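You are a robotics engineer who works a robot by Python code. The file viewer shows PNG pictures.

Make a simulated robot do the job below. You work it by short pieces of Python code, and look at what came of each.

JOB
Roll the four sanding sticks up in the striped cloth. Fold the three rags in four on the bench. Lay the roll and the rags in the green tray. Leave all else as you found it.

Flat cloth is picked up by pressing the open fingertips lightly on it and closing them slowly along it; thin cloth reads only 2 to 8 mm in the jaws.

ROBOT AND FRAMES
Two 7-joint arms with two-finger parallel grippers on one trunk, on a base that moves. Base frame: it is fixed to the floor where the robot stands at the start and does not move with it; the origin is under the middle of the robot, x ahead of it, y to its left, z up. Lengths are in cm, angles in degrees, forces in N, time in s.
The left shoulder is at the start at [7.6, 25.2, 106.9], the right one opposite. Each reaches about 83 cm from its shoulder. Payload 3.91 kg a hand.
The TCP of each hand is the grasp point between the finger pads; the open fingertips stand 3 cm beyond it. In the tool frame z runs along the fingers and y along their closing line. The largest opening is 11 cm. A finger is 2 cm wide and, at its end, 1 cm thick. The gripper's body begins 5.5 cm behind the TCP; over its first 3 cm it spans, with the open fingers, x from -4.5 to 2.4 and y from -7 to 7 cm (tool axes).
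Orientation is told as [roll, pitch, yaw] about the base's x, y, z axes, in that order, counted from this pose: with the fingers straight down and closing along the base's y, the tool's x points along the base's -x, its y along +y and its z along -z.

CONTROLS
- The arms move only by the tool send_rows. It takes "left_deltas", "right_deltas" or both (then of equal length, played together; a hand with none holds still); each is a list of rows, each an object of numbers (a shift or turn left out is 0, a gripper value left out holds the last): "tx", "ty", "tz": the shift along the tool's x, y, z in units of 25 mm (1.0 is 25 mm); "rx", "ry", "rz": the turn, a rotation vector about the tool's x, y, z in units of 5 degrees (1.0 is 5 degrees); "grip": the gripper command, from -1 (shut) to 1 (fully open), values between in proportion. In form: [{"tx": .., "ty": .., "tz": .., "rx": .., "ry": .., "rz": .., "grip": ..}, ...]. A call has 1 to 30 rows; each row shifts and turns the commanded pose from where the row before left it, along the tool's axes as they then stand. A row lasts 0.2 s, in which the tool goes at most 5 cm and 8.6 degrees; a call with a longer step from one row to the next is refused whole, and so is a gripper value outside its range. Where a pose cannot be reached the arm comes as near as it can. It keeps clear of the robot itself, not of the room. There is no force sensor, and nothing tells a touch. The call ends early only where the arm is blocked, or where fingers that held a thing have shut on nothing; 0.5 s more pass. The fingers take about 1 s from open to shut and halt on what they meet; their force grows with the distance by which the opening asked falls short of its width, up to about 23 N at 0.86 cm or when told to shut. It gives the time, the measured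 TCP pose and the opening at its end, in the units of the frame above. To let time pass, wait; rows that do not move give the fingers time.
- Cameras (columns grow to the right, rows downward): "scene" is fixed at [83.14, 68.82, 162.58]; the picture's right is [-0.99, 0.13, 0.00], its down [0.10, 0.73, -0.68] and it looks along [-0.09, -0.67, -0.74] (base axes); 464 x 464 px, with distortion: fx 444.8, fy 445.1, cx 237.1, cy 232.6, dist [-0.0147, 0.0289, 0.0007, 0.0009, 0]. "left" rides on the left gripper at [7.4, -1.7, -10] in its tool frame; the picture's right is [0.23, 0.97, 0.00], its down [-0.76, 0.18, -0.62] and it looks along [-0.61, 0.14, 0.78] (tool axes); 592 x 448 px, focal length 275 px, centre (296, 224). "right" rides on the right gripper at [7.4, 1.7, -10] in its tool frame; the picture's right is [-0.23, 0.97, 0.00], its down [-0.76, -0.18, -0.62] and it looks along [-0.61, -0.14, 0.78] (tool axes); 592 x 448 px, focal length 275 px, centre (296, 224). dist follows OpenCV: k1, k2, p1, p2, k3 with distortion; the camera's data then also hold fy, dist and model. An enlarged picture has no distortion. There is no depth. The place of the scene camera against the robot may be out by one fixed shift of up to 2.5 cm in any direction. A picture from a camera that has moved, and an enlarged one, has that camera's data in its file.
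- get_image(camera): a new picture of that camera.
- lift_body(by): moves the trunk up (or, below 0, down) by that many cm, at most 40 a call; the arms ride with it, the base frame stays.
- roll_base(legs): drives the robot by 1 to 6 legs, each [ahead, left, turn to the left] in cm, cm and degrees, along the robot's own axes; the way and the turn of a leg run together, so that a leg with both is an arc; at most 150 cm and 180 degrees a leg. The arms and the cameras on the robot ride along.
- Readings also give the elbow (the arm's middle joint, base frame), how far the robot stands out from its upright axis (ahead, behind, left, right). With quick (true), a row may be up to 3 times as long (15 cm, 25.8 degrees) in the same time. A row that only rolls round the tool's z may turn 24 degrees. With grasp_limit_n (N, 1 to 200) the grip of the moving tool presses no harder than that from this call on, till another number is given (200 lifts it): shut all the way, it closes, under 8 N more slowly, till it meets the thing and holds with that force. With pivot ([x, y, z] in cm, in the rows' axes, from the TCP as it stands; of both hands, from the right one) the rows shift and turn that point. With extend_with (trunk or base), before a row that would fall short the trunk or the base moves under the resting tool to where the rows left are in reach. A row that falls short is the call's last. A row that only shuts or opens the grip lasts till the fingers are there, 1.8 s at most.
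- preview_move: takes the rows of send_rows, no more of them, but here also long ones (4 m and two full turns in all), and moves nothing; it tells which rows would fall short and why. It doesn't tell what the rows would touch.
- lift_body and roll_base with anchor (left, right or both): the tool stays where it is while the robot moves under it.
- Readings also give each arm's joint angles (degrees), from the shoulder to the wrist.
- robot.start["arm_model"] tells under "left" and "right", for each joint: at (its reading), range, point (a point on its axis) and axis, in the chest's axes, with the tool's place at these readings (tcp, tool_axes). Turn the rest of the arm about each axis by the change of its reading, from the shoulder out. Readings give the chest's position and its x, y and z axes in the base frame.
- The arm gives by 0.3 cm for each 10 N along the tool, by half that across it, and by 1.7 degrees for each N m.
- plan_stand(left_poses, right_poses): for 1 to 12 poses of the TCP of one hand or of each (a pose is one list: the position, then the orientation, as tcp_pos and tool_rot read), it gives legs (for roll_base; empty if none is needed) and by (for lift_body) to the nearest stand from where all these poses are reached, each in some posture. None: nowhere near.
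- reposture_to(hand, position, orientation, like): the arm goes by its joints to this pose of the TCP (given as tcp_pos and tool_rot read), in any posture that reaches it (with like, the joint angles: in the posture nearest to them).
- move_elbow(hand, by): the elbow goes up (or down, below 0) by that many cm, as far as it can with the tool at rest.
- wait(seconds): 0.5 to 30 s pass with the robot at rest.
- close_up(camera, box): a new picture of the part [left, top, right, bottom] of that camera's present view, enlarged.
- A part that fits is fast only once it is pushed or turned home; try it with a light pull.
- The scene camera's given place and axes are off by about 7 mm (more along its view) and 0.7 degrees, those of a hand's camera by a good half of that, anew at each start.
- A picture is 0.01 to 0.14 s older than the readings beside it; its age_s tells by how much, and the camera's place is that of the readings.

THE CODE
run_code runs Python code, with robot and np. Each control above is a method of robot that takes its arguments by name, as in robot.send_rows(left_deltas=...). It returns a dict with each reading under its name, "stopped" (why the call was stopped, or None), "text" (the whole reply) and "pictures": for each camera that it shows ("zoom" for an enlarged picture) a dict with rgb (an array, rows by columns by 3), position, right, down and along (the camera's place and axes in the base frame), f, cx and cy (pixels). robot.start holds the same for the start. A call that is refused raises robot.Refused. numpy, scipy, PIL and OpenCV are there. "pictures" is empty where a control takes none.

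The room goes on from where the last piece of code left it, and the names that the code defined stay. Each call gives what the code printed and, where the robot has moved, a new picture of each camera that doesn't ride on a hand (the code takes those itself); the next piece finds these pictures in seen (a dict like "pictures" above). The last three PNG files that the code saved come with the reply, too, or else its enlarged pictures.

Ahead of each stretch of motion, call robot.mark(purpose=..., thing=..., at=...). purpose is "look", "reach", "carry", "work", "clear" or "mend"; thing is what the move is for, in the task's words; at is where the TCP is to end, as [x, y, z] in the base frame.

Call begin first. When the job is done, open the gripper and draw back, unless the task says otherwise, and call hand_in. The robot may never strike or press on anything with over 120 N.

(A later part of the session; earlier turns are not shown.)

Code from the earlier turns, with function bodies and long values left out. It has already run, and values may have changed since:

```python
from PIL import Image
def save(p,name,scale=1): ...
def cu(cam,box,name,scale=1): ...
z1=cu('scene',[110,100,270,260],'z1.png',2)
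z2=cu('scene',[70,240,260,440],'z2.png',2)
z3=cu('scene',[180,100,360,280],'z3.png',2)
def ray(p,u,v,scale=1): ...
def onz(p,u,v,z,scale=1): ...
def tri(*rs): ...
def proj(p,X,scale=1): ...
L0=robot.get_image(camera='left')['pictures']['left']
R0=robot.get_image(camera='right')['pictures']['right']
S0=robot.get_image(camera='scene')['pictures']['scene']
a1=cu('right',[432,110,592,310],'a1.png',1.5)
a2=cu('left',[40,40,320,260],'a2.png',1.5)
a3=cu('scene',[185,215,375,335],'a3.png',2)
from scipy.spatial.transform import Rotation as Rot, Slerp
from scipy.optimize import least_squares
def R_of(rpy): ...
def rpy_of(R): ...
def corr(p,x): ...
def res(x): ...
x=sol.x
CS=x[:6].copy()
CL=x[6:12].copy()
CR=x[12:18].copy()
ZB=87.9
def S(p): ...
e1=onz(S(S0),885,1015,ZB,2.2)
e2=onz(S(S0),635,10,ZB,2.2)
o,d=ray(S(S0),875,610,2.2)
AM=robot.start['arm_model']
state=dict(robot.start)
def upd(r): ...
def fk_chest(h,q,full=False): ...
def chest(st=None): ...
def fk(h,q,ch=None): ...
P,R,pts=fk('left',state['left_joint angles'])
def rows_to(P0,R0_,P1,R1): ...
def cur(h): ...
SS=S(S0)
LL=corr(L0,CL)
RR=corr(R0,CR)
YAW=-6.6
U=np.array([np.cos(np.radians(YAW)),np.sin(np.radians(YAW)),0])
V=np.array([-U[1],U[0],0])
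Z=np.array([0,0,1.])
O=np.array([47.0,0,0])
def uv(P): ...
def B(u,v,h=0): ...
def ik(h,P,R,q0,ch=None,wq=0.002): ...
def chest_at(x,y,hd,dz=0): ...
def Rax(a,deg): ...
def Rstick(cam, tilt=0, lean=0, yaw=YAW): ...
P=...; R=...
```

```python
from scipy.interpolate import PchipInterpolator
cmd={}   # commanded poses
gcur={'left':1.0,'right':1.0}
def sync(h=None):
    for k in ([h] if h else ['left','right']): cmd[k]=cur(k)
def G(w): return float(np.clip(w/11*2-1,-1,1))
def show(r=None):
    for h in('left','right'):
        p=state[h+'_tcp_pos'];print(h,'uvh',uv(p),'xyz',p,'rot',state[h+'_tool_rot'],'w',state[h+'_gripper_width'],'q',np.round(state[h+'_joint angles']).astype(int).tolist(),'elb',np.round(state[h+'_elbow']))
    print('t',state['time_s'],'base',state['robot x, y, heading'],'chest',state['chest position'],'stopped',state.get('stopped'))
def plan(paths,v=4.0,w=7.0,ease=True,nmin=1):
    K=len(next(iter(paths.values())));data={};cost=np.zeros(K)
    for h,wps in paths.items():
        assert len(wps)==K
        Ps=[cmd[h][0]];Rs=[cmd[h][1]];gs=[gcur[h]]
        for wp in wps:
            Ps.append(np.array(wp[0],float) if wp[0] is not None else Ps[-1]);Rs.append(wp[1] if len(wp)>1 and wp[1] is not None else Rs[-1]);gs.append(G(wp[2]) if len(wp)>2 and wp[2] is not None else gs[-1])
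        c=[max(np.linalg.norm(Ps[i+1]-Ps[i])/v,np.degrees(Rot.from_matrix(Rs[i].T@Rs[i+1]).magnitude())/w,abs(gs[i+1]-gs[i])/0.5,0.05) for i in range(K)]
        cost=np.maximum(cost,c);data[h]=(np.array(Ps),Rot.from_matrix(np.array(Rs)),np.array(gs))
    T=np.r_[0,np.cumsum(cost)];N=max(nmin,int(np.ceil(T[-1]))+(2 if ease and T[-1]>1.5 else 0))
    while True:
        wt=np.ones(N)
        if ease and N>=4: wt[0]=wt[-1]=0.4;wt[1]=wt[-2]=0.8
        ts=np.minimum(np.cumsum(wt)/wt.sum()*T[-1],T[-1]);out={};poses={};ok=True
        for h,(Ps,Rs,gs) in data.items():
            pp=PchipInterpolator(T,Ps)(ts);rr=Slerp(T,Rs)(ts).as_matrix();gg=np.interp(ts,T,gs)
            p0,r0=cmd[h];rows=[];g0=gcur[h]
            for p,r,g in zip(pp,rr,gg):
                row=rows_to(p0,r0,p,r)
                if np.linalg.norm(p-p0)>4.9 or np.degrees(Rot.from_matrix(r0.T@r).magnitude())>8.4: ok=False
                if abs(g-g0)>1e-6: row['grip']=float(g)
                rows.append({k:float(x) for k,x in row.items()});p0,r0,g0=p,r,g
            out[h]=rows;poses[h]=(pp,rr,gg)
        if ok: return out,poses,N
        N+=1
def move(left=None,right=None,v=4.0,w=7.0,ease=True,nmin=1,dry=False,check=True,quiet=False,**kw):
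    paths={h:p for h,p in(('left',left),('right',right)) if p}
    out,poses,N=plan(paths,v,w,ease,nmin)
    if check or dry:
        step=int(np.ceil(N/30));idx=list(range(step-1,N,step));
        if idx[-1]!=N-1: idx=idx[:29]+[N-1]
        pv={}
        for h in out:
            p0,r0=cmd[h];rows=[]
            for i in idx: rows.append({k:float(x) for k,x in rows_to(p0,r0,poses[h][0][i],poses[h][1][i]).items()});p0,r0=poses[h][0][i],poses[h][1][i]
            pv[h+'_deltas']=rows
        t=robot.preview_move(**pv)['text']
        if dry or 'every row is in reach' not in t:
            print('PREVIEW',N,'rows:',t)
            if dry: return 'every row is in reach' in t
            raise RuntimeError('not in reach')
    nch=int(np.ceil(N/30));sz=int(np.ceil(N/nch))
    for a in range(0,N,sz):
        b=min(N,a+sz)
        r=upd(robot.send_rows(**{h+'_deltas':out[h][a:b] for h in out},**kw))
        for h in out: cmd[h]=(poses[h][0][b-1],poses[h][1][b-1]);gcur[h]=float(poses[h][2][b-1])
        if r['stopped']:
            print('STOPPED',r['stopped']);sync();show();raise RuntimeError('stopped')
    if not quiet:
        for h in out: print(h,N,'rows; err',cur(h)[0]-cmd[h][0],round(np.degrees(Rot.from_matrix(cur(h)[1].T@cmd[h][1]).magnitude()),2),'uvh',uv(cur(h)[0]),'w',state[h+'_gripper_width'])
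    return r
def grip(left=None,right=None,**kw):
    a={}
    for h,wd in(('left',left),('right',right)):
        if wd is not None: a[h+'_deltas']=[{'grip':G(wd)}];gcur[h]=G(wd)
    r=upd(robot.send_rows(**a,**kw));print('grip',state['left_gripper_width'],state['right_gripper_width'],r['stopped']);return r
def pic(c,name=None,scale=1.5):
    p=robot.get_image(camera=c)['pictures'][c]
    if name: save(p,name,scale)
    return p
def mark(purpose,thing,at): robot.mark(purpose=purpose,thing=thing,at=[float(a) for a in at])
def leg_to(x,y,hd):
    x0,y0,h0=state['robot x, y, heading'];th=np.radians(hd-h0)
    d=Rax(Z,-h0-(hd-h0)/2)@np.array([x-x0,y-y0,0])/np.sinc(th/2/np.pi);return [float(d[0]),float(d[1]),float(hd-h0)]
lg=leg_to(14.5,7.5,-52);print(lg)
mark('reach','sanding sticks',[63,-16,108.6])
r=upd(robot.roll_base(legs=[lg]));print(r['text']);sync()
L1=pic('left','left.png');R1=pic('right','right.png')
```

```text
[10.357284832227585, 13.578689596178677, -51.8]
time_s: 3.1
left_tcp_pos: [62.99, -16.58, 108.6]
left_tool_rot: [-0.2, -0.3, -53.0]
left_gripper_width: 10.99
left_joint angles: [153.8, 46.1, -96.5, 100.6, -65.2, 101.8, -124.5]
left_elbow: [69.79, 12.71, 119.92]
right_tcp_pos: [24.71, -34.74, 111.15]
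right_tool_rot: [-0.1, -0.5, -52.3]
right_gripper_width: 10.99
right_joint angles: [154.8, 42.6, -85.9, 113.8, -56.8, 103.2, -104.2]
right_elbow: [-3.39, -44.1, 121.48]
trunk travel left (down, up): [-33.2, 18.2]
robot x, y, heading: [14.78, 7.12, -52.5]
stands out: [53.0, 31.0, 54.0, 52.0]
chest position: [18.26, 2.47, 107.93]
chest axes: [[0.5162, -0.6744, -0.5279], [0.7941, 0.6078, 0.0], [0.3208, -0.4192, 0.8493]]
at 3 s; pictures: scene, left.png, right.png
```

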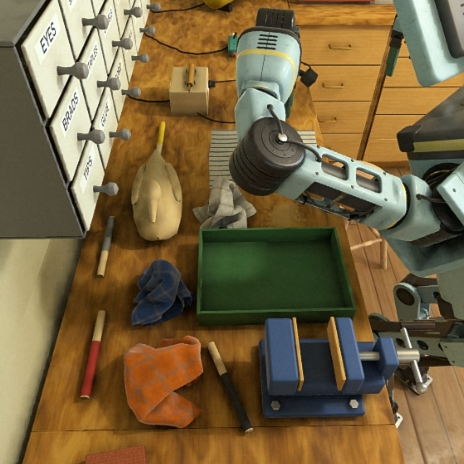

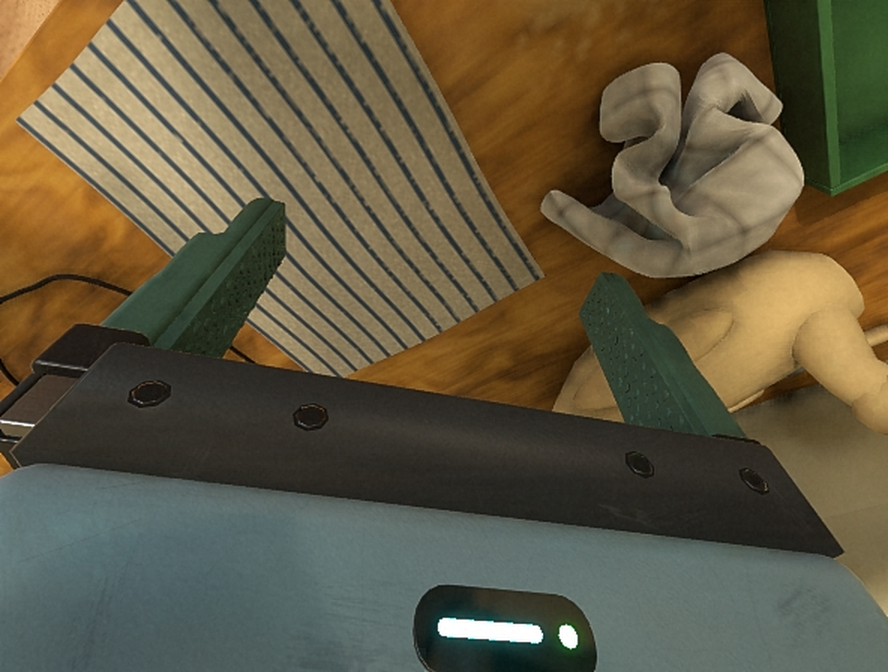

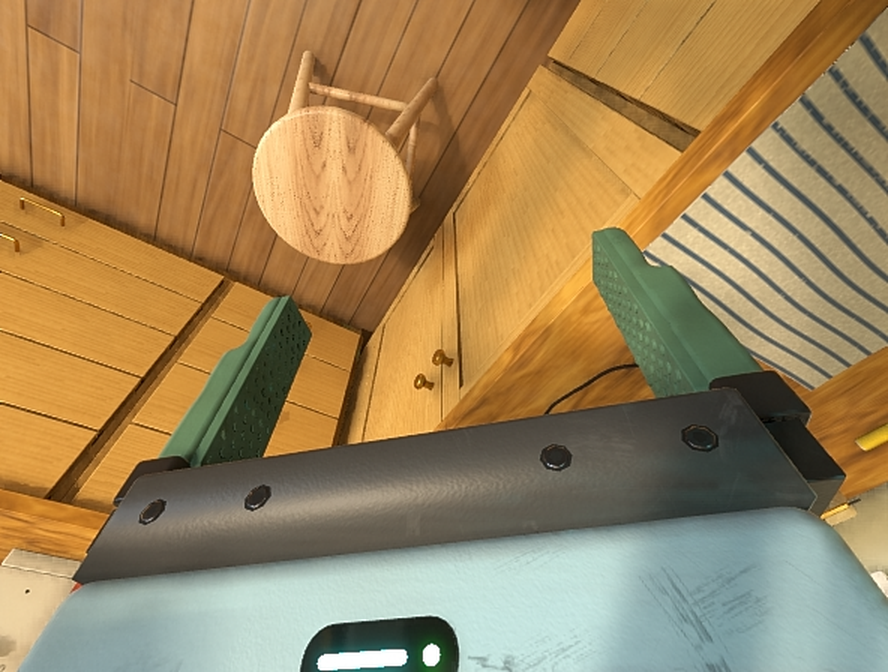

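```python
def hc(p,h,x=None):
    return p
print('cloth',[onz(L1,u,v,ZB+.15,1.5) for u,v in[(17,121),(544,275)]],'tray',onz(L1,832,195,92.2,1.5))
print('stool feet',[onz(R1,u,v,0,1.5) for u,v in[(308,53),(434,80)]], 'seat',tri(ray(R1,333,185,1.5),ray(SS,795,403,2.2)))
print('duck beak base',tri(ray(L1,870,336,1.5),ray(S(z1),250,711,2)))
Pb=np.array([78.7,34.8,0])
mark('reach','black sanding stick',[78.7,34.8,90.5])
Rb=Rstick(-1,0,0,15.8);print(rpy_of(Rb))
move(left=[([73,12,110],R_of([0,0,20]),8),([78.7,34.8,101],Rb,4.5)],dry=True)
```

```text
cloth [array([ 43.32, -37.67,  88.05]), array([ 76.13, -16.72,  88.05])] tray [80.24  1.2  92.2 ]
stool feet [array([ -4.58, -50.36,   0.  ]), array([ 25.49, -42.8 ,   0.  ])] seat (array([ 13.97, -59.97,  45.33]), [0.15, 0.15])
duck beak base (array([90.74, -0.13, 95.27]), [0.13, 0.13])
[  0.    0.  105.8]
PREVIEW 25 rows: left hand would fall short: row 8, 9, 10, 11, 12, 13, 14, 15, 16 (row 8: joint 1, 6 at its end (1 is at the shoulder); short by 1.8 cm and 4.0 degrees; another posture of the arm reaches the last pose; with extend_with the robot looks for a place from which the rows are in reach)
at 3 s; pictures: scene
```

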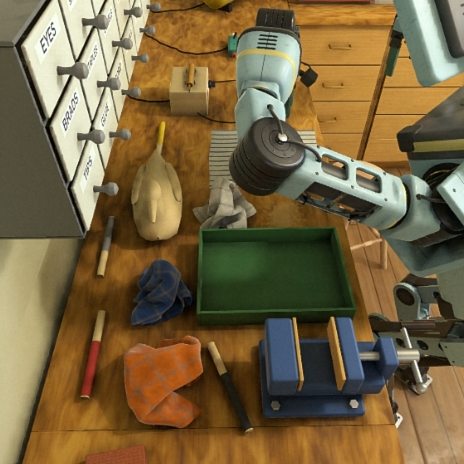

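```python
move(left=[([70,-2,104],R_of([0,0,-5]),9),([76,16,102],R_of([0,0,55]),6),([78.7,34.8,100],Rb,4.5)],dry=True)
```

```text
PREVIEW 25 rows: every row is in reach
at 3 s; pictures: scene
```

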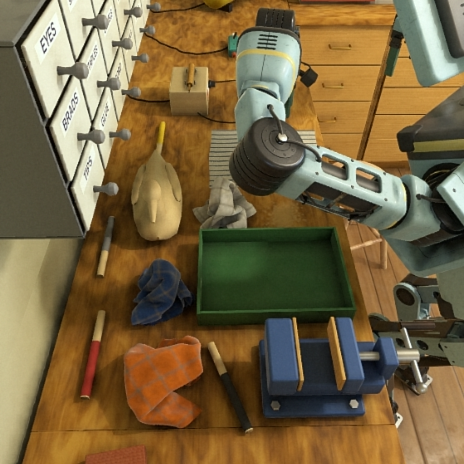

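```python
print([onz(SS,u,v,96.8,2.2) for u,v in[(583,703),(590,860)]],[onz(SS,u,v,89,2.2) for u,v in[(570,752),(580,912)]])
move(left=[([70,-2,104],R_of([0,0,-5]),9),([76,16,102],R_of([0,0,55]),6),([78.7,34.8,100],Rb,4.5)]);show()
L2=pic('left','left.png')
```

```text
[array([71.31, 27.62, 96.8 ]), array([73.05, 40.19, 96.8 ])] [array([72.07, 27.53, 89.  ]), array([73.55, 40.85, 89.  ])]
left 25 rows; err [-0.06  0.   -0.02] 0.2 uvh [27.43 38.21 12.08] w 4.44
left uvh [27.43 38.21 12.08] xyz [78.64, 34.8, 99.98] rot [0.0, -0.2, 105.8] w 4.44 q [102, 129, -64, 102, -76, 97, -45] elb [ 51.  47. 114.]
right uvh [-18.17 -37.03  23.26] xyz [24.69, -34.7, 111.16] rot [-0.1, -0.5, -52.3] w 10.99 q [155, 43, -86, 114, -57, 103, -104] elb [ -3. -44. 122.]
t 8.9 base [14.8, 7.12, -52.5] chest [18.25, 2.5, 107.93] stopped None
at 9 s; pictures: scene, left.png
```

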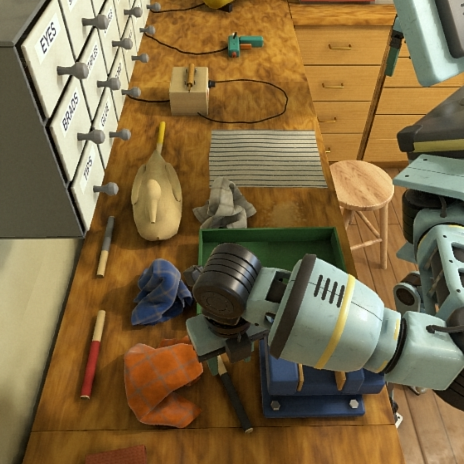

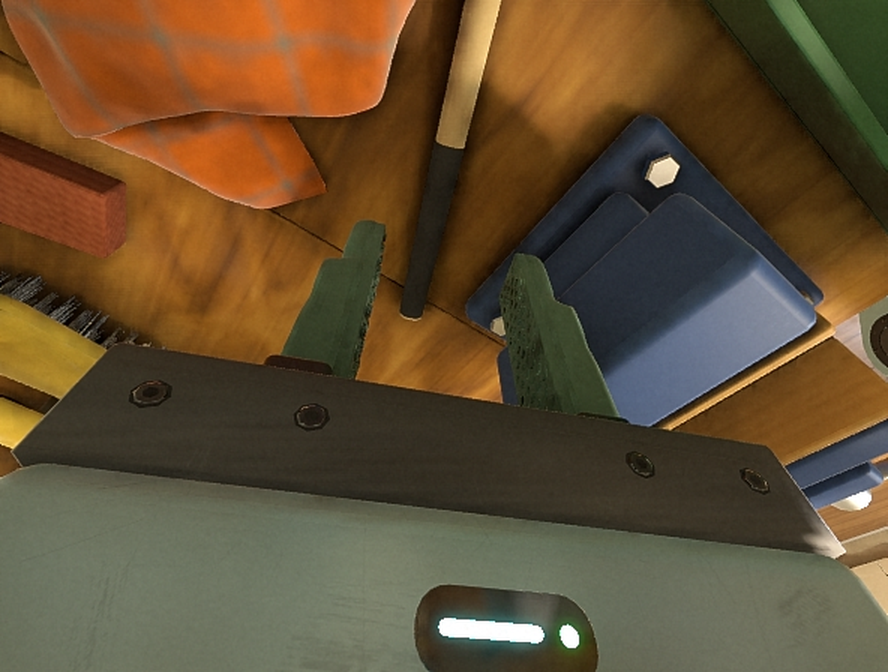

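```python
b1=cu('left',[220,0,400,230],'b1.png',1.5)
for n,(u,v),(us,vs) in[('bound',(450,145),(736,622)),('end',(411,315),(853,884))]:
    print(n,onz(L2,u,v,88.9,1.5),onz(S(z2),us,vs,88.9,2),tri(ray(L2,u,v,1.5),ray(S(z2),us,vs,2)))
print('edges',onz(L2,435,143,88.8,1.5),onz(L2,466,148,88.8,1.5), onz(L2,466,0,88.8,1.5),onz(L2,502,0,88.8,1.5))
print('rag corners',tri(ray(L2,326,190,1.5),ray(S(z2),635,790,2)))
print('vise',onz(L2,680,194,96.8,1.5),onz(L2,560,290,96.8,1.5))
print('tray bottom',onz(L2,705,0,ZB,1.5),onz(L2,887,235,ZB,1.5))
```

```text
bound [79.51 32.63 88.9 ] [79.34 32.94 88.9 ] (array([79.39, 32.72, 88.42]), [0.06, 0.06])
end [76.74 42.52 88.9 ] [76.37 43.07 88.9 ] (array([76.46, 42.91, 88.31]), [0.13, 0.13])
edges [80.17 32.92 88.8 ] [78.75 32.39 88.8 ] [81.59 27.64 88.8 ] [80.34 26.95 88.8 ]
rag corners (array([83.91, 38.21, 87.45]), [0.19, 0.19])
vise [73.36 28.68 96.8 ] [74.42 33.41 96.8 ]
tray bottom [72.88 22.81 87.9 ] [55.06 24.9  87.9 ]
at 9 s; pictures: b1.png
```

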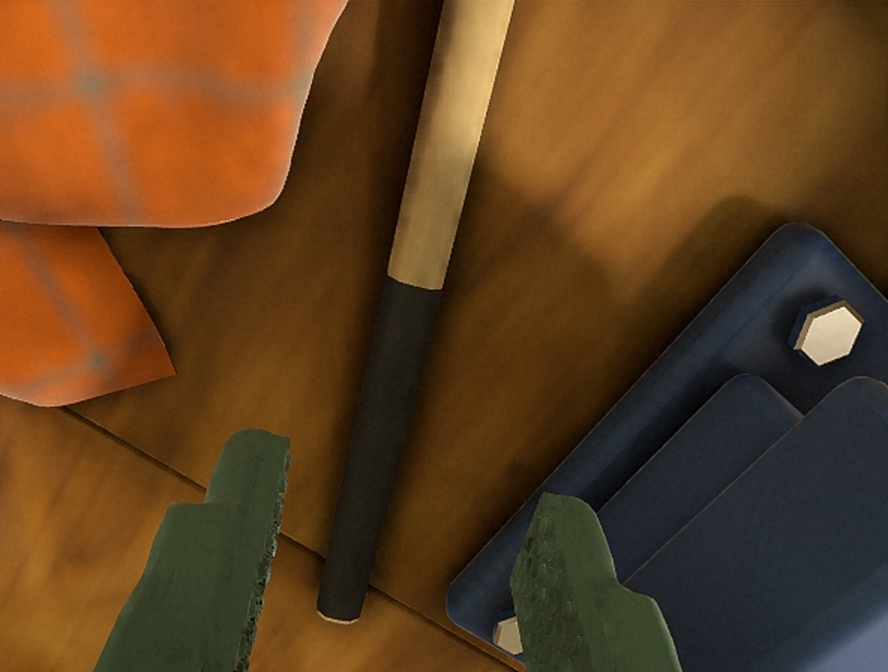

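```python
def T(tip,R): return np.array(tip,float)-3*R[:,2]
Rg=Rstick(-1,-6,0,16)
tip=np.array([79.7,31.8,87.6])
move(left=[(T(tip+[0.3,0,3],Rg),Rg,3.4),(T(tip,Rg),Rg,3.2)],v=2.5);show()
L3=pic('left','left.png')
```

```text
left 7 rows; err [-0.04  0.03  0.8 ] 1.14 uvh [29.07 35.5   3.48] w 3.22
left uvh [29.07 35.5   3.48] xyz [79.96, 31.92, 91.38] rot [4.9, 0.2, 106.2] w 3.22 q [103, 123, -77, 101, -77, 88, -43] elb [ 54.  46. 113.]
right uvh [-18.32 -37.1   23.25] xyz [24.54, -34.75, 111.15] rot [0.0, -0.5, -52.3] w 10.99 q [155, 43, -86, 114, -57, 103, -104] elb [ -4. -44. 122.]
t 10.6 base [14.79, 7.12, -52.5] chest [18.06, 2.44, 107.95] stopped None
at 11 s; pictures: scene, left.png
```

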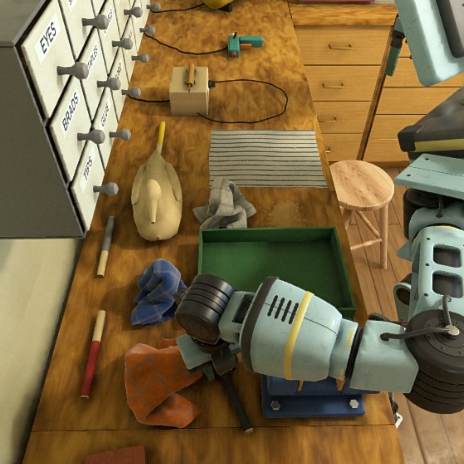

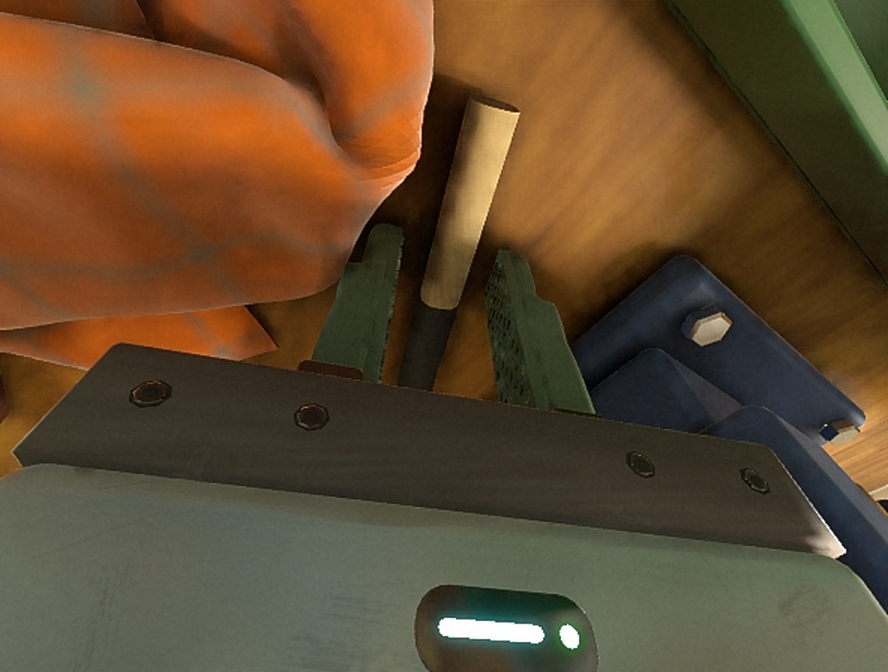

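```python
move(left=[(cmd['left'][0]+[0,0,0.8],None,2.6)],v=2.5)
```

```text
left 1 rows; err [-0.06  0.04  0.01] 0.47 uvh [29.05 35.5   3.49] w 2.63
at 11 s; pictures: scene
```

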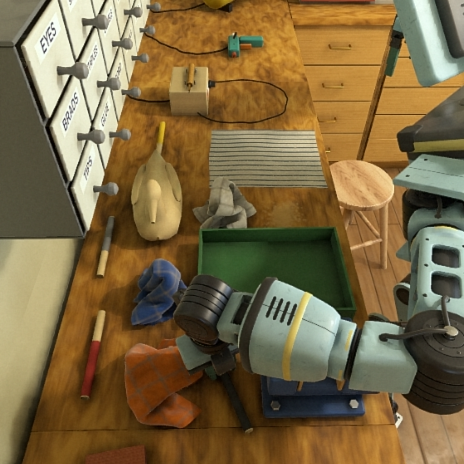

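```python
grip(left=0)
L4=pic('left');c1=cu('left',[220,120,380,240],'b1.png',1.5)
```

```text
grip 1.29 10.99 None
at 12 s; pictures: scene, b1.png
```

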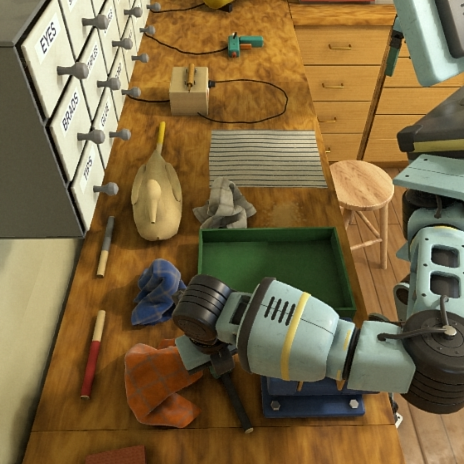

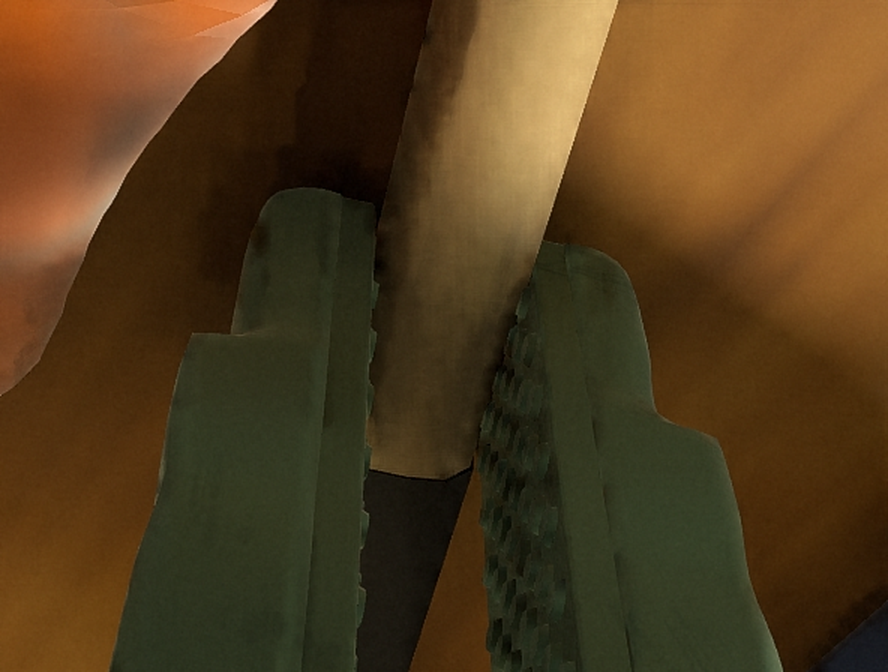

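```python
CAMT={'left':dict(position=np.array([7.4,-1.7,-10.])),'right':dict(position=np.array([7.4,1.7,-10.]))}
def totool(p,P,R):
    q=dict(p);q['position']=R.T@(np.array(p['position'])-P)
    for k in('right','down','along'): q[k]=R.T@np.array(p[k])
    return q
s0=robot.start
tl=totool(L0,np.array(s0['left_tcp_pos']),R_of(s0['left_tool_rot']));tr_=totool(R0,np.array(s0['right_tcp_pos']),R_of(s0['right_tool_rot']))
print({k:v for k,v in tl.items() if k!='rgb'});print({k:v for k,v in tr_.items() if k!='rgb'})
def intool(p,base): 
    q=dict(p);q.update({k:base[k] for k in('position','right','down','along')});return q
for nm,p,base,pts in[('L11',a2,tl,[(475,291),(478,400)]),('L11',L0,tl,[(285,204),(286,253),(602,272),(580,315)]),('L4.44',b1,tl,[(291,438),(541,493),(511,582)]),('L1.29',c1,tl,[(376,203),(540,240)]),('R11',R0,tr_,[(291,297),(311,335),(593,234),(593,281)]),('R11',a1,tr_,[(226,150),(228,263)])]:
    print(nm,[onz(intool(p,base),u,v,3.0,1.5) for u,v in pts])
```

```text
{'position': array([  7.43,  -1.7 , -10.01]), 'right': array([ 0.23,  0.97, -0.  ]), 'down': array([-0.76,  0.18, -0.62]), 'along': array([-0.61,  0.14,  0.78]), 'f': 275.3, 'cx': 296.0, 'cy': 224.0, 'age_s': 0.042}
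{'position': array([  7.33,   1.65, -10.06]), 'right': array([-0.23,  0.97, -0.  ]), 'down': array([-0.76, -0.18, -0.62]), 'along': array([-0.61, -0.14,  0.78]), 'f': 275.3, 'cx': 296.0, 'cy': 224.0, 'age_s': 0.027}
L11 [array([ 1.52, -5.54,  3.  ]), array([-0.42, -5.5 ,  3.  ])]
L11 [array([ 1.48, -5.55,  3.  ]), array([-0.29, -5.53,  3.  ]), array([1.5 , 5.49, 3.  ]), array([-0.43,  5.53,  3.  ])]
L4.44 [array([ 1.51, -2.28,  3.  ]), array([1.5 , 2.21, 3.  ]), array([-0.43,  2.27,  3.  ])]
L1.29 [array([ 1.53, -0.75,  3.  ]), array([1.52, 0.8 , 3.  ])]
R11 [array([ 0.39, -5.88,  3.  ]), array([-1.47, -5.92,  3.  ]), array([0.39, 5.18, 3.  ]), array([-1.49,  5.16,  3.  ])]
R11 [array([0.46, 5.17, 3.  ]), array([-1.56,  5.18,  3.  ])]
at 12 s; pictures: none, as the robot has not moved
```

```python
def toolR(p,h):
    b=tl if h=='left' else tr_
    A=np.c_[p['right'],p['down'],p['along']];Bm=np.c_[b['right'],b['down'],b['along']];return A@np.linalg.inv(Bm)
def hcorr(p,h,x):
    Rt=toolR(p,h);return corr(p,np.r_[Rt@x[:3],Rt@x[3:6]])
# views: name->(cam, stand)
VW={'S':('S',None),'L0':('left',0),'R0':('right',0),'L1':('left',1),'R1':('right',1),'L2':('left',1),'L3':('left',1)}
obs={
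'c2':[('R0',R0,233,256,1.5),('S',z3,693,157,2),('L1',L1,17,121,1.5)],
'c3':[('R0',a1,51,138,1.5),('S',z3,762,455,2)],
'c4':[('S',z3,152,451,2),('L1',L1,544,275,1.5)],
'c1':[('S',z3,163,155,2),('R1',R1,814,390,1.5)],
'tb':[('R0',a1,518,131,1.5),('L0',a2,175,98,1.5)],
'tt':[('R0',a1,583,186,1.5),('L0',a2,87,131,1.5),('S',a3,736,228,2)],
'tt2':[('L0',a2,803,360,1.5),('S',a3,837,634,2)],
'l1':[('R0',a1,654,127,1.5),('L0',a2,299,151,1.5)],
'l2':[('R0',a1,696,153,1.5),('L0',a2,267,168,1.5)],
'tt3':[('R0',a1,829,661,1.5),('S',a3,58,653,2)],
'tt4':[('L1',L1,832,195,1.5),('S',a3,70,240,2)],
'rag':[('R0',a1,221,488,1.5),('S',a3,349,155,2)],
'orange':[('L2',L2,326,190,1.5),('S',z2,635,790,2),('L3',L3,276,349,1.5)],
'bolt':[('L2',L2,663,170,1.5),('L3',L3,711,328,1.5)],
'bnd':[('L2',b1,416,288,1.5),('L3',L3,438,308,1.5)],
'beak':[('L1',L1,870,336,1.5),],
'ball':[('L0',L0,738,260,1.5),('S',S0,927,852,2.2)],
}
obs.pop('beak')
names=list(obs);hv=[k for k in VW if k!='S']
fing={'left':[(intool(a2,tl),475,291,(1,-5.5)),(intool(a2,tl),478,400,(-1,-5.5)),(intool(L0,tl),602,272,(1,5.5)),(intool(L0,tl),580,315,(-1,5.5)),(intool(b1,tl),291,438,(1,-2.22)),(intool(b1,tl),541,493,(1,2.22))],
      'right':[(intool(a1,tr_),226,150,(1,5.5)),(intool(a1,tr_),228,263,(-1,5.5)),(intool(R0,tr_),291,297,(1,-5.5)),(intool(R0,tr_),311,335,(-1,-5.5))]}
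def views(x):
    CS_,CH=x[0:6],{'left':x[6:12],'right':x[12:18]};od=x[18:21];E=x[23:23+6*len(hv)].reshape(-1,6)
    def f(vn,p):
        if vn=='S': return corr(p,CS_)
        h,stn=VW[vn];q=corr(hcorr(p,h,CH[h]),E[hv.index(vn)])
        if stn==0:
            Rz=Rax(Z,od[2]);q=corr(q,np.r_[Rz@q['position']-q['position']+[od[0],od[1],0],0,0,od[2]])
        return q
    return f,CH,E
n0=23+6*len(hv)
def res(x):
    f,CH,E=views(x);P=x[n0:].reshape(-1,3);r=[]
    for n,X in zip(names,P):
        for vn,p,u,v,s_ in obs[n]:
            o,d=ray(f(vn,p),u,v,s_); r+=list(np.cross(X-o,d)/0.08)
        if n in('c1','c2','c3','c4'): r.append((X[2]-x[21]-0.15)/0.1)
        if n=='tb': r.append((X[2]-x[21])/0.1)
        if n=='bnd': r.append((X[2]-x[21]-1.45)/0.15)
        if n in('tt','tt2','tt3','tt4'): r.append((X[2]-x[22])/0.05)
    for h in fing:
        for p,u,v,(a,b) in fing[h]:
            o,d=ray(corr(p,CH[h]),u,v,1.5);r+=list(np.cross(np.array([a,b,3])-o,d)/0.04)
    r.append((88.2+E[hv.index('L3')][2]-x[21])/0.08)
    r+=list(x[0:3]/1.5)+list(x[3:6]/0.45)+list(x[18:21]/[0.7,0.7,0.7])
    for k in(6,12): r+=list(x[k:k+3]/0.3)+list(x[k+3:k+6]/0.35)
    r+=list((E/[.2,.2,.2,.25,.25,.25]).ravel())
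    return np.array(r)
x0=np.r_[CS,np.zeros(15),88,92.4,np.zeros(6*len(hv)),np.concatenate([tri(*[ray(p,u,v,s_) for c,p,u,v,s_ in obs[n]])[0] for n in names])]
sol=least_squares(res,x0,loss='soft_l1');x=sol.x;print(sol.cost,'S',x[:6],'L',x[6:12],'R',x[12:18],'odo',x[18:21],x[21:23]);print(dict(zip(hv,views(x)[2])));print(dict(zip(names,x[n0:].reshape(-1,3))))
```

```text
23.735825306417325 S [-0.51 -2.01  1.    0.26  0.59 -0.37] L [-0.49  0.    0.05 -0.09 -0.19  0.01] R [0.45 0.45 0.08 0.24 0.17 0.28] odo [ 0.15  0.27 -0.17] [88.14 92.51]
{'L0': array([-0.08, -0.02, -0.03, -0.01,  0.07, -0.01]), 'R0': array([ 0.1 ,  0.04,  0.04, -0.08,  0.09, -0.11]), 'L1': array([ 0.16,  0.08,  0.02,  0.07, -0.3 , -0.01]), 'R1': array([-0.  , -0.11,  0.04, -0.12, -0.06, -0.17]), 'L2': array([-0.03,  0.  , -0.05, -0.01,  0.02,  0.04]), 'L3': array([-0.12,  0.03, -0.03,  0.03,  0.05,  0.  ])}
{'c2': array([ 44.2 , -37.64,  88.3 ]), 'c3': array([ 47.21, -12.99,  88.24]), 'c4': array([ 76.85, -17.06,  88.27]), 'c1': array([ 73.81, -41.57,  88.32]), 'tb': array([50.94,  3.98, 88.16]), 'tt': array([51.01,  3.97, 92.5 ]), 'tt2': array([53.36, 25.2 , 92.51]), 'l1': array([51.36,  8.14, 89.16]), 'l2': array([51.35,  8.18, 91.34]), 'tt3': array([82.97, 22.1 , 92.52]), 'tt4': array([80.76,  0.79, 92.51]), 'rag': array([66.72, -7.18, 88.67]), 'orange': array([83.75, 38.27, 88.43]), 'bolt': array([70.45, 29.03, 90.44]), 'bnd': array([79.33, 33.09, 89.55]), 'ball': array([49.31, 42.32, 96.18])}
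at 12 s; pictures: none, as the robot has not moved
```

```python
CS=x[:6].copy();CH={'left':x[6:12].copy(),'right':x[12:18].copy()};ZB=88.2
def HL(p): return hcorr(p,'left',CH['left'])
def HR(p): return hcorr(p,'right',CH['right'])
P,R=cur('left');e=onz(HL(L4),494,103,89.6,1.5);print('handle end in tool',R.T@(e-P))
CY=-7.35;CA=np.array([np.cos(np.radians(CY)),np.sin(np.radians(CY)),0]);CB=np.array([-CA[1],CA[0],0]);CC=np.array([60.52,-27.3,ZB])
def C(a,b,h=0): return CC+a*CA+b*CB+h*Z
def ab(P): d=np.array(P)-CC;return np.array([d@CA,d@CB,d[2]])
off=8.5-(R.T@(e-P))[0];print(off)
Rp=Rstick(-1,0,0,CY);tp=T(C(5.5,-off,0.55),Rp)
mark('carry','black sanding stick',tp)
move(left=[(P+[0.3,-0.8,5],None),([78,20,102],Rstick(-1,0,0,10)),([69,-12,102],Rstick(-1,0,0,-3)),(tp+[0,1,5],Rp)])
L5=pic('left','left.png');show()
```

```text
handle end in tool [ 5.23 -0.01  1.79]
3.273581412726913
left 20 rows; err [-0.04 -0.04  0.01] 0.3 uvh [ 21.88 -27.96   8.56] w 1.29
left uvh [ 21.88 -27.96   8.56] xyz [65.52, -30.29, 96.76] rot [-0.3, 0.0, 82.7] w 1.29 q [127, 28, -83, 76, -88, 100, 4] elb [ 68.  -0. 110.]
right uvh [-18.17 -36.99  22.98] xyz [24.7, -34.66, 111.18] rot [-0.1, -0.5, -52.3] w 10.99 q [155, 42, -86, 114, -57, 103, -104] elb [ -3. -44. 121.]
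t 17.0 base [14.8, 7.12, -52.5] chest [18.22, 2.49, 107.97] stopped None
at 17 s; pictures: scene, left.png
```

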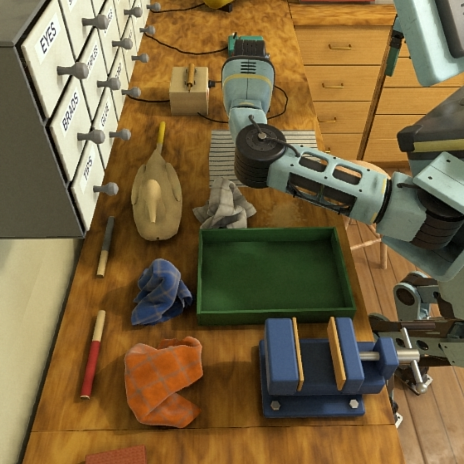

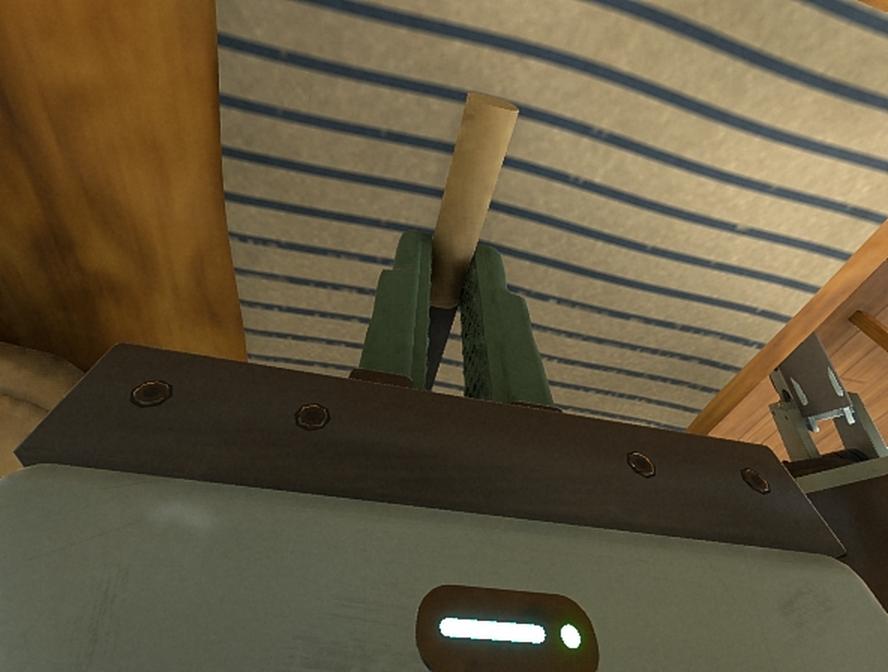

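```python
print([ab(onz(HL(L5),u,v,ZB+.2,1.5)) for u,v in[(217,0),(221,150),(235,270),(247,360),(887,219),(690,428)]])
move(left=[(tp,Rp)],v=2)
L6=pic('left','left.png')
```

```text
[array([14.69, -7.5 ,  0.2 ]), array([15.05, -2.42,  0.2 ]), array([14.94,  3.41,  0.2 ]), array([14.73,  9.63,  0.2 ]), array([-14.66,  -6.3 ,   0.2 ]), array([-14.68,   9.17,   0.2 ])]
left 5 rows; err [-0.02  0.03 -0.03] 0.27 uvh [ 22.01 -28.88   3.52] w 1.29
at 18 s; pictures: scene, left.png
```

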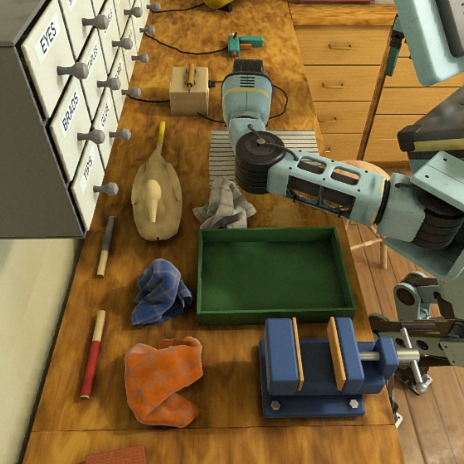

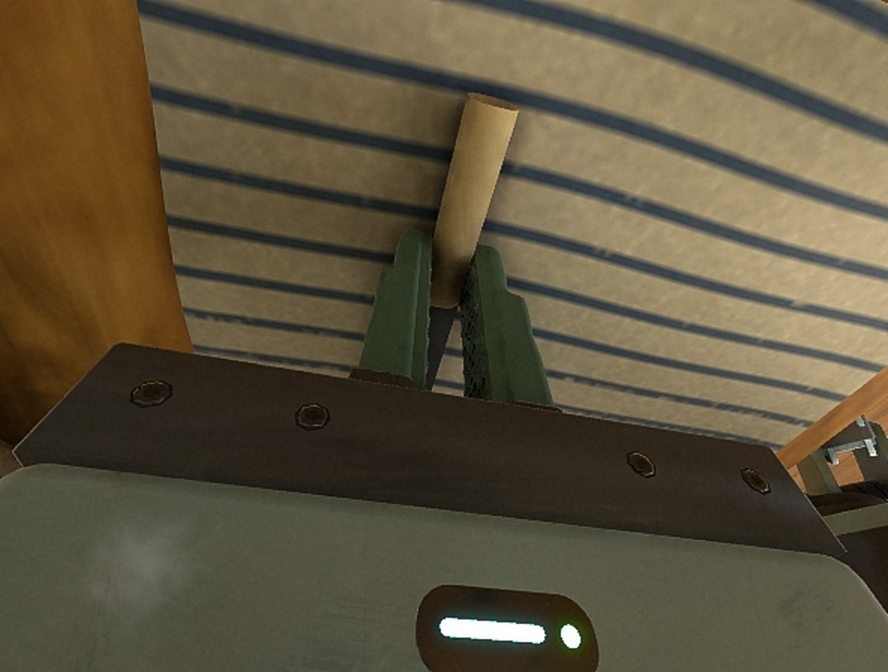

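```python
mark('clear','black sanding stick',tp+[0,0,7])
grip(left=2.2)
move(left=[(tp+[0,0,3],Rp,2.6),(tp+[0.5,2,8],Rp,3.4)],v=3)
L7=pic('left','left.png')
zs=ZB+.72
red=[onz(S(z2),u,v,zs,2) for u,v in[(171,334),(92,731)]];gz=cu('scene',[85,205,135,285],'b1.png',1.5)
print(red,np.linalg.norm(red[0]-red[1]))
```

```text
grip 2.18 10.99 None
left 5 rows; err [0.04 0.06 0.09] 0.32 uvh [ 22.33 -26.8   11.64] w 3.22
[array([101.31,  16.89,  88.92]), array([103.12,  33.62,  88.92])] 16.832201839236763
at 20 s; pictures: scene, left.png, b1.png
```

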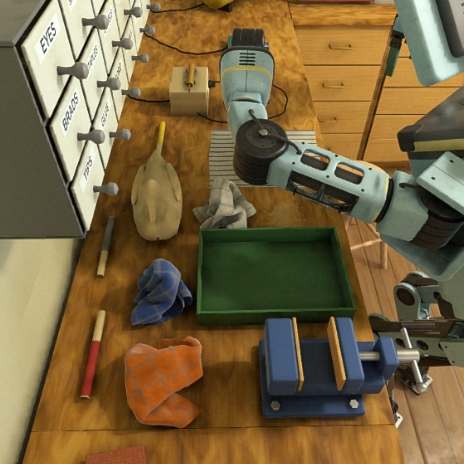

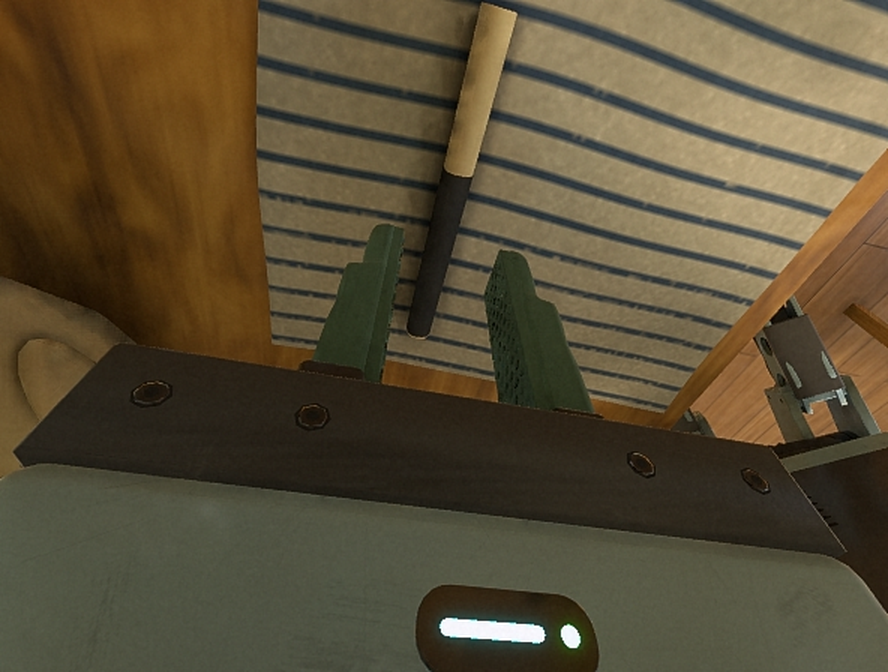

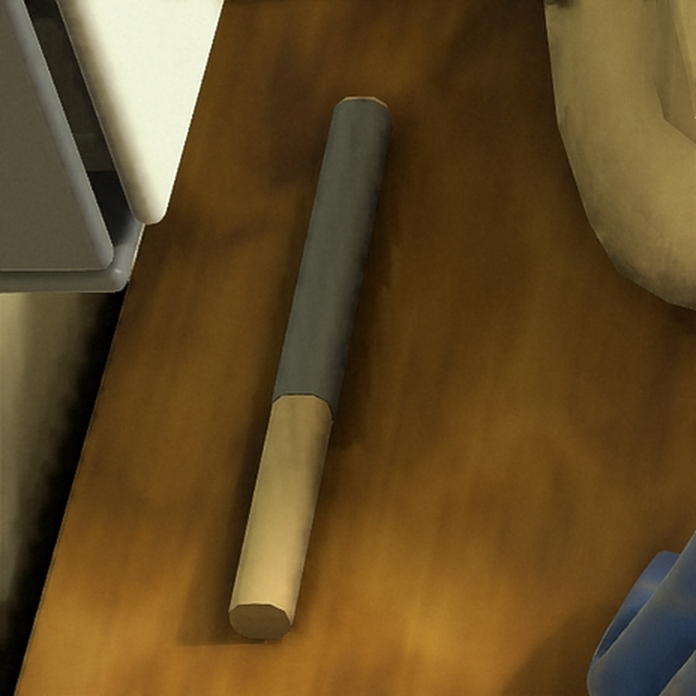

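```python
print('black',[ab(onz(HL(L7),u,v,ZB+1.6,1.5)) for u,v in[(499,7),(459,176),(419,333)]])
gry=[onz(S(gz),u,v,zs,1.5) for u,v in[(362,112),(261,621)]];print(gry,np.linalg.norm(gry[0]-gry[1]))
def dip(R,w): return max(-(R@np.array([a,b*(w/2+0.7),0]))[2] for a in(-1,1) for b in(-1,1))
rc=(red[0]+red[1])/2
Rr=Rstick(-1,12,12,-6.2)
w1=(T([74,2,99.5],Rstick(-1,25,0,-6)),Rstick(-1,25,0,-6),3.4)
w2=(T([90,22,97.5],Rstick(-1,38,10,-6.2)),Rstick(-1,38,10,-6.2))
w3=(T([100,25.4,92.5],Rstick(-1,24,12,-6.2)),Rstick(-1,24,12,-6.2))
w4=(T([rc[0],rc[1],ZB+dip(Rr,3)],Rr),Rr)
move(left=[w1,w2,w3,w4],dry=True)
mark('reach','red sanding stick',w4[0])
move(left=[w1,w2,w3]);show()
L8=pic('left','left.png')
```

```text
black [array([ 5.42, -8.47,  1.6 ]), array([ 5.33, -2.06,  1.6 ]), array([5.36, 7.64, 1.6 ])]
[array([100.61,  -8.76,  88.92]), array([102.2 ,   8.11,  88.92])] 16.950801890332777
PREVIEW 22 rows: every row is in reach
left 20 rows; err [-0.15  0.11 -0.02] 0.08 uvh [48.38 30.78  6.96] w 3.22
left uvh [48.38 30.78  6.96] xyz [98.6, 25.02, 95.16] rot [-24.5, -10.9, 88.8] w 3.22 q [132, 98, -90, 83, -115, 86, -58] elb [ 65.  38. 107.]
right uvh [-18.19 -37.01  22.98] xyz [24.68, -34.67, 111.18] rot [-0.1, -0.5, -52.3] w 10.99 q [155, 42, -86, 114, -57, 103, -104] elb [ -3. -44. 122.]
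t 24.9 base [14.8, 7.12, -52.5] chest [18.26, 2.48, 107.9] stopped None
at 25 s; pictures: scene, left.png
```

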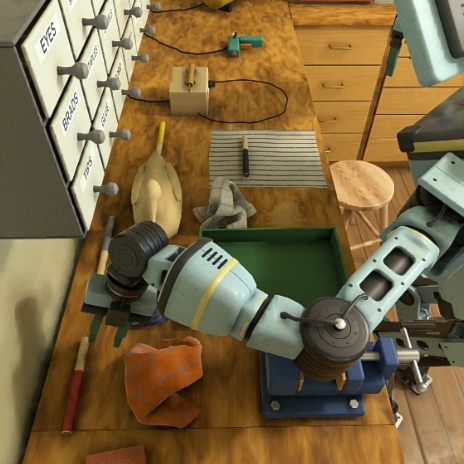

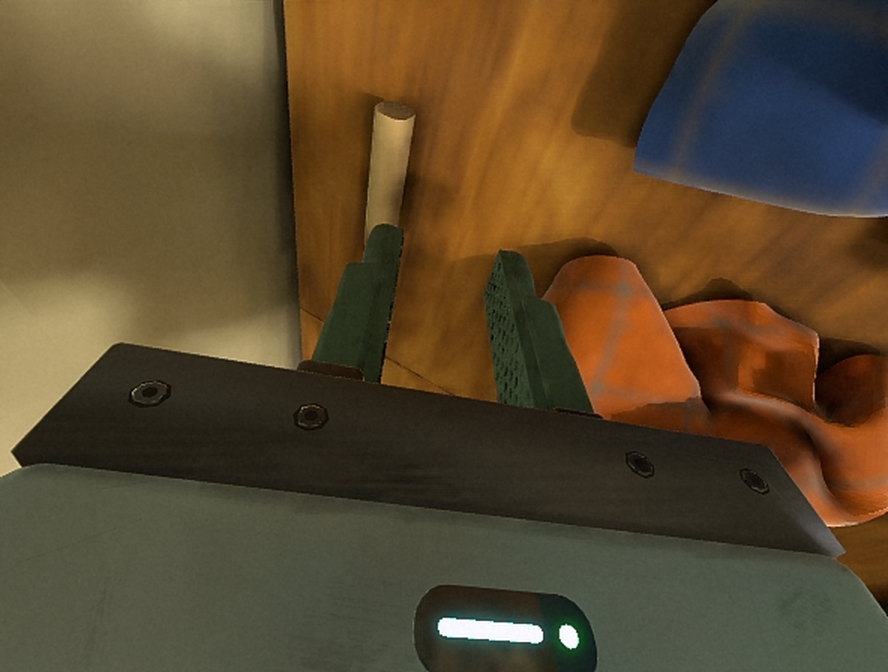

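```python
S1=pic('scene');
Image.fromarray(np.hstack([S0['rgb'],S1['rgb']])).resize((1856,928),Image.LANCZOS).save('scene.png')
rz=cu('scene',[30,310,150,450],'b1.png',2)
print('L',onz(HL(L8),396,110,zs,1.5),onz(HL(L8),382,225,zs,1.5),'wall',onz(HL(L8),284,0,ZB,1.5),onz(HL(L8),300,330,ZB,1.5))
```

```text
L [104.12  22.64  88.92] [104.63  27.88  88.92] wall [109.51  20.43  88.2 ] [111.94  40.33  88.2 ]
at 25 s; pictures: scene.png, b1.png
```

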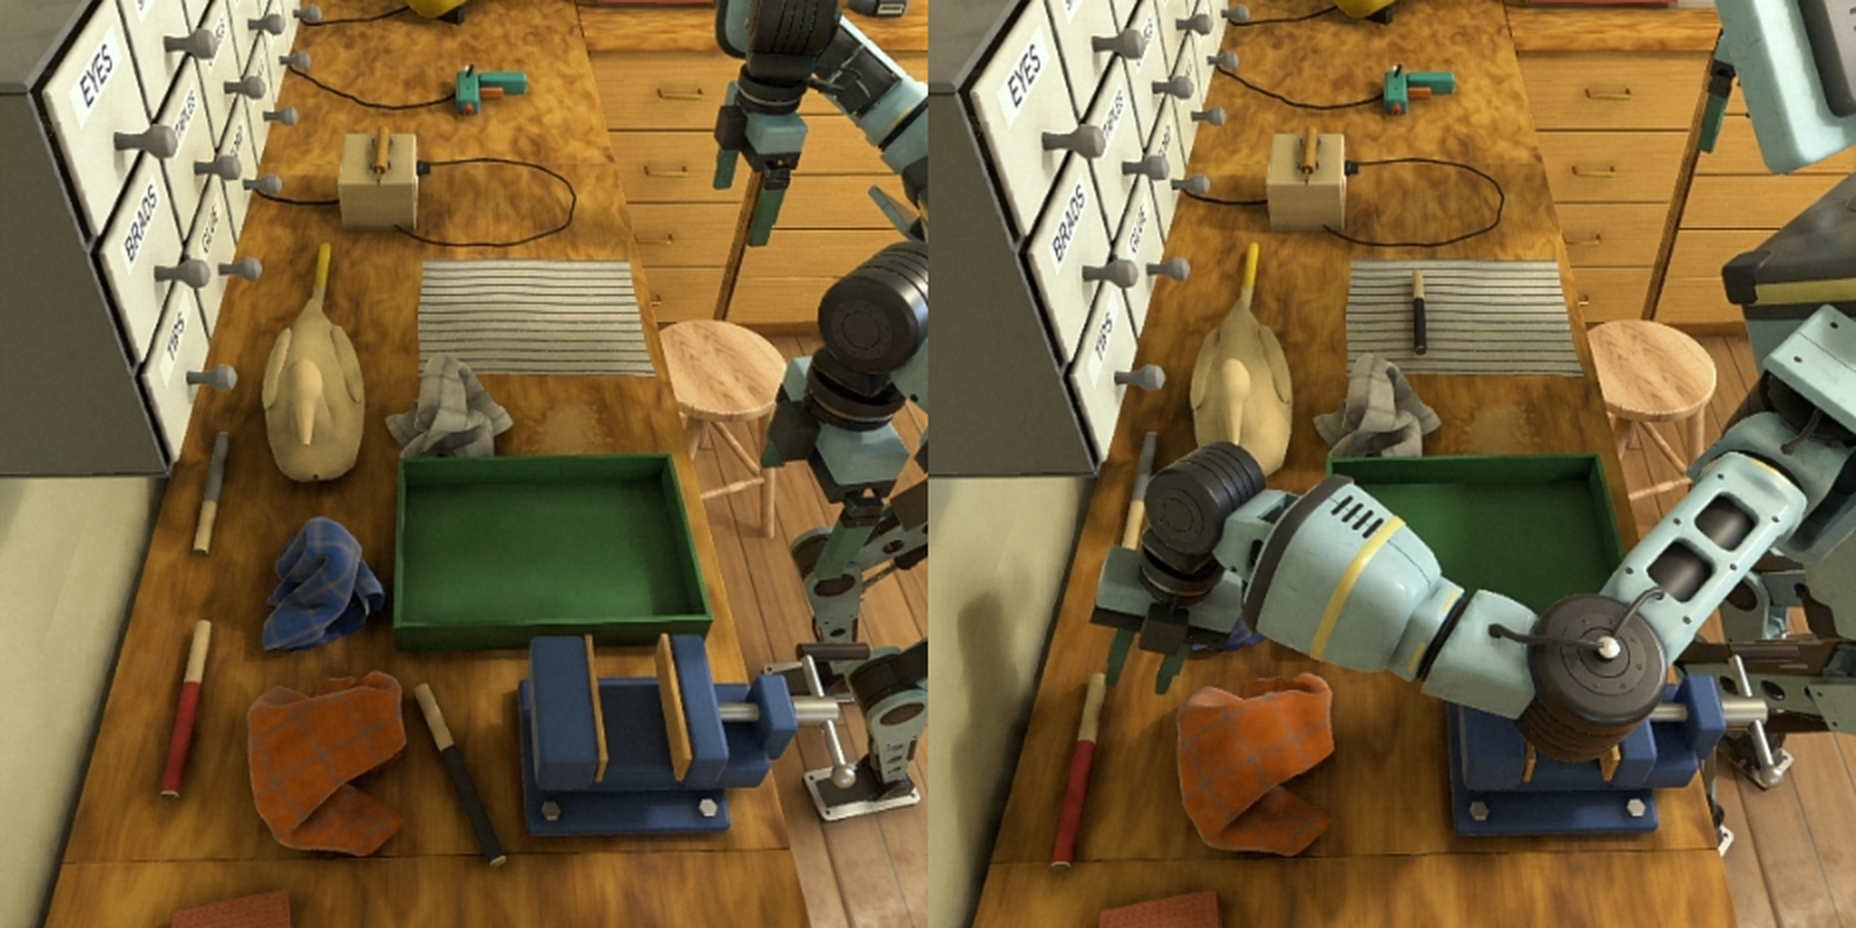

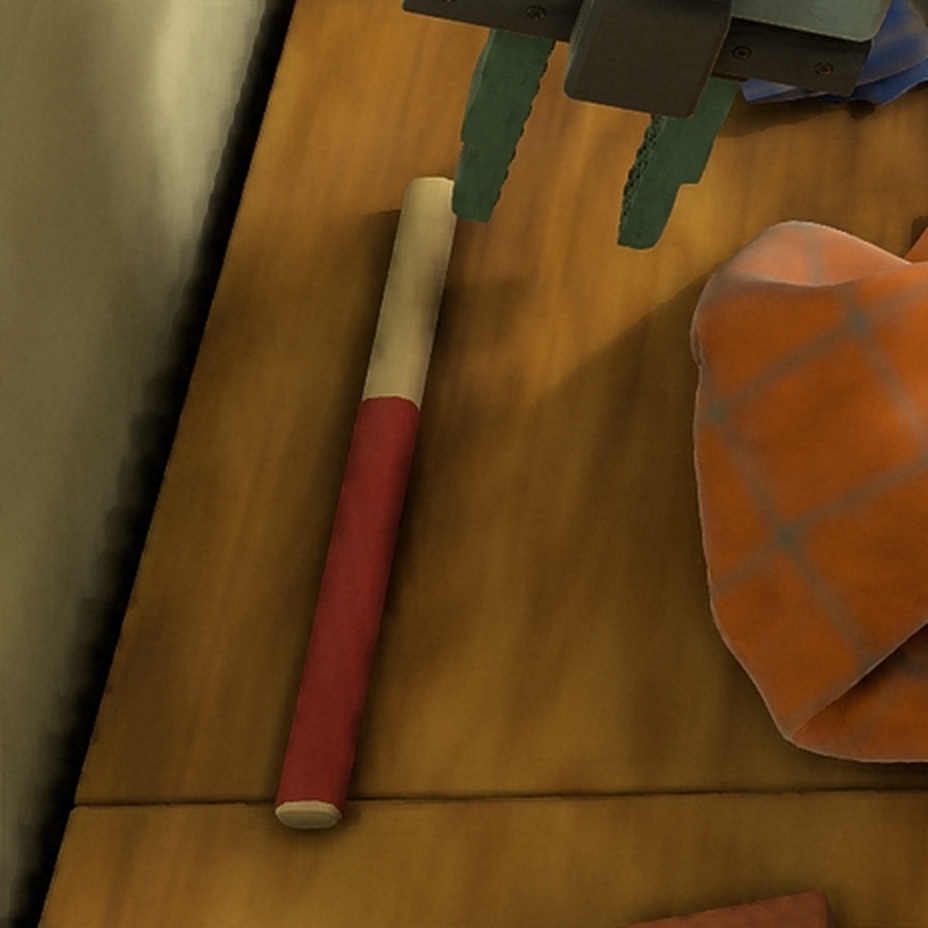

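```python
red=[onz(S(rz),u,v,zs,2) for u,v in[(432,190),(309,815)]];print(red)
rd=(red[1]-red[0])/np.linalg.norm(red[1]-red[0]);ry=np.degrees(np.arctan2(-rd[0],rd[1]));print(ry)
gp=np.array([104.12,22.64,0])+4.8*rd
Rr=Rstick(-1,15,10,ry)
tipr=np.array([gp[0],gp[1],ZB+dip(Rr,2.8)-0.1])+[0.05,0,0]
mark('reach','red sanding stick',T(tipr,Rr))
move(left=[(T(tipr+[-0.7,-0.3,2.2],Rstick(-1,18,10,ry)),Rstick(-1,18,10,ry)),(T(tipr,Rr),Rr,2.8)],v=2)
L9=pic('left','left.png')
```

```text
[array([104.04,  22.33,  88.92]), array([105.53,  39.09,  88.92])]
-5.0906776628354224
left 6 rows; err [-0.2   0.02  0.47] 0.63 uvh [53.11 33.32  3.94] w 2.96
at 27 s; pictures: scene, left.png
```

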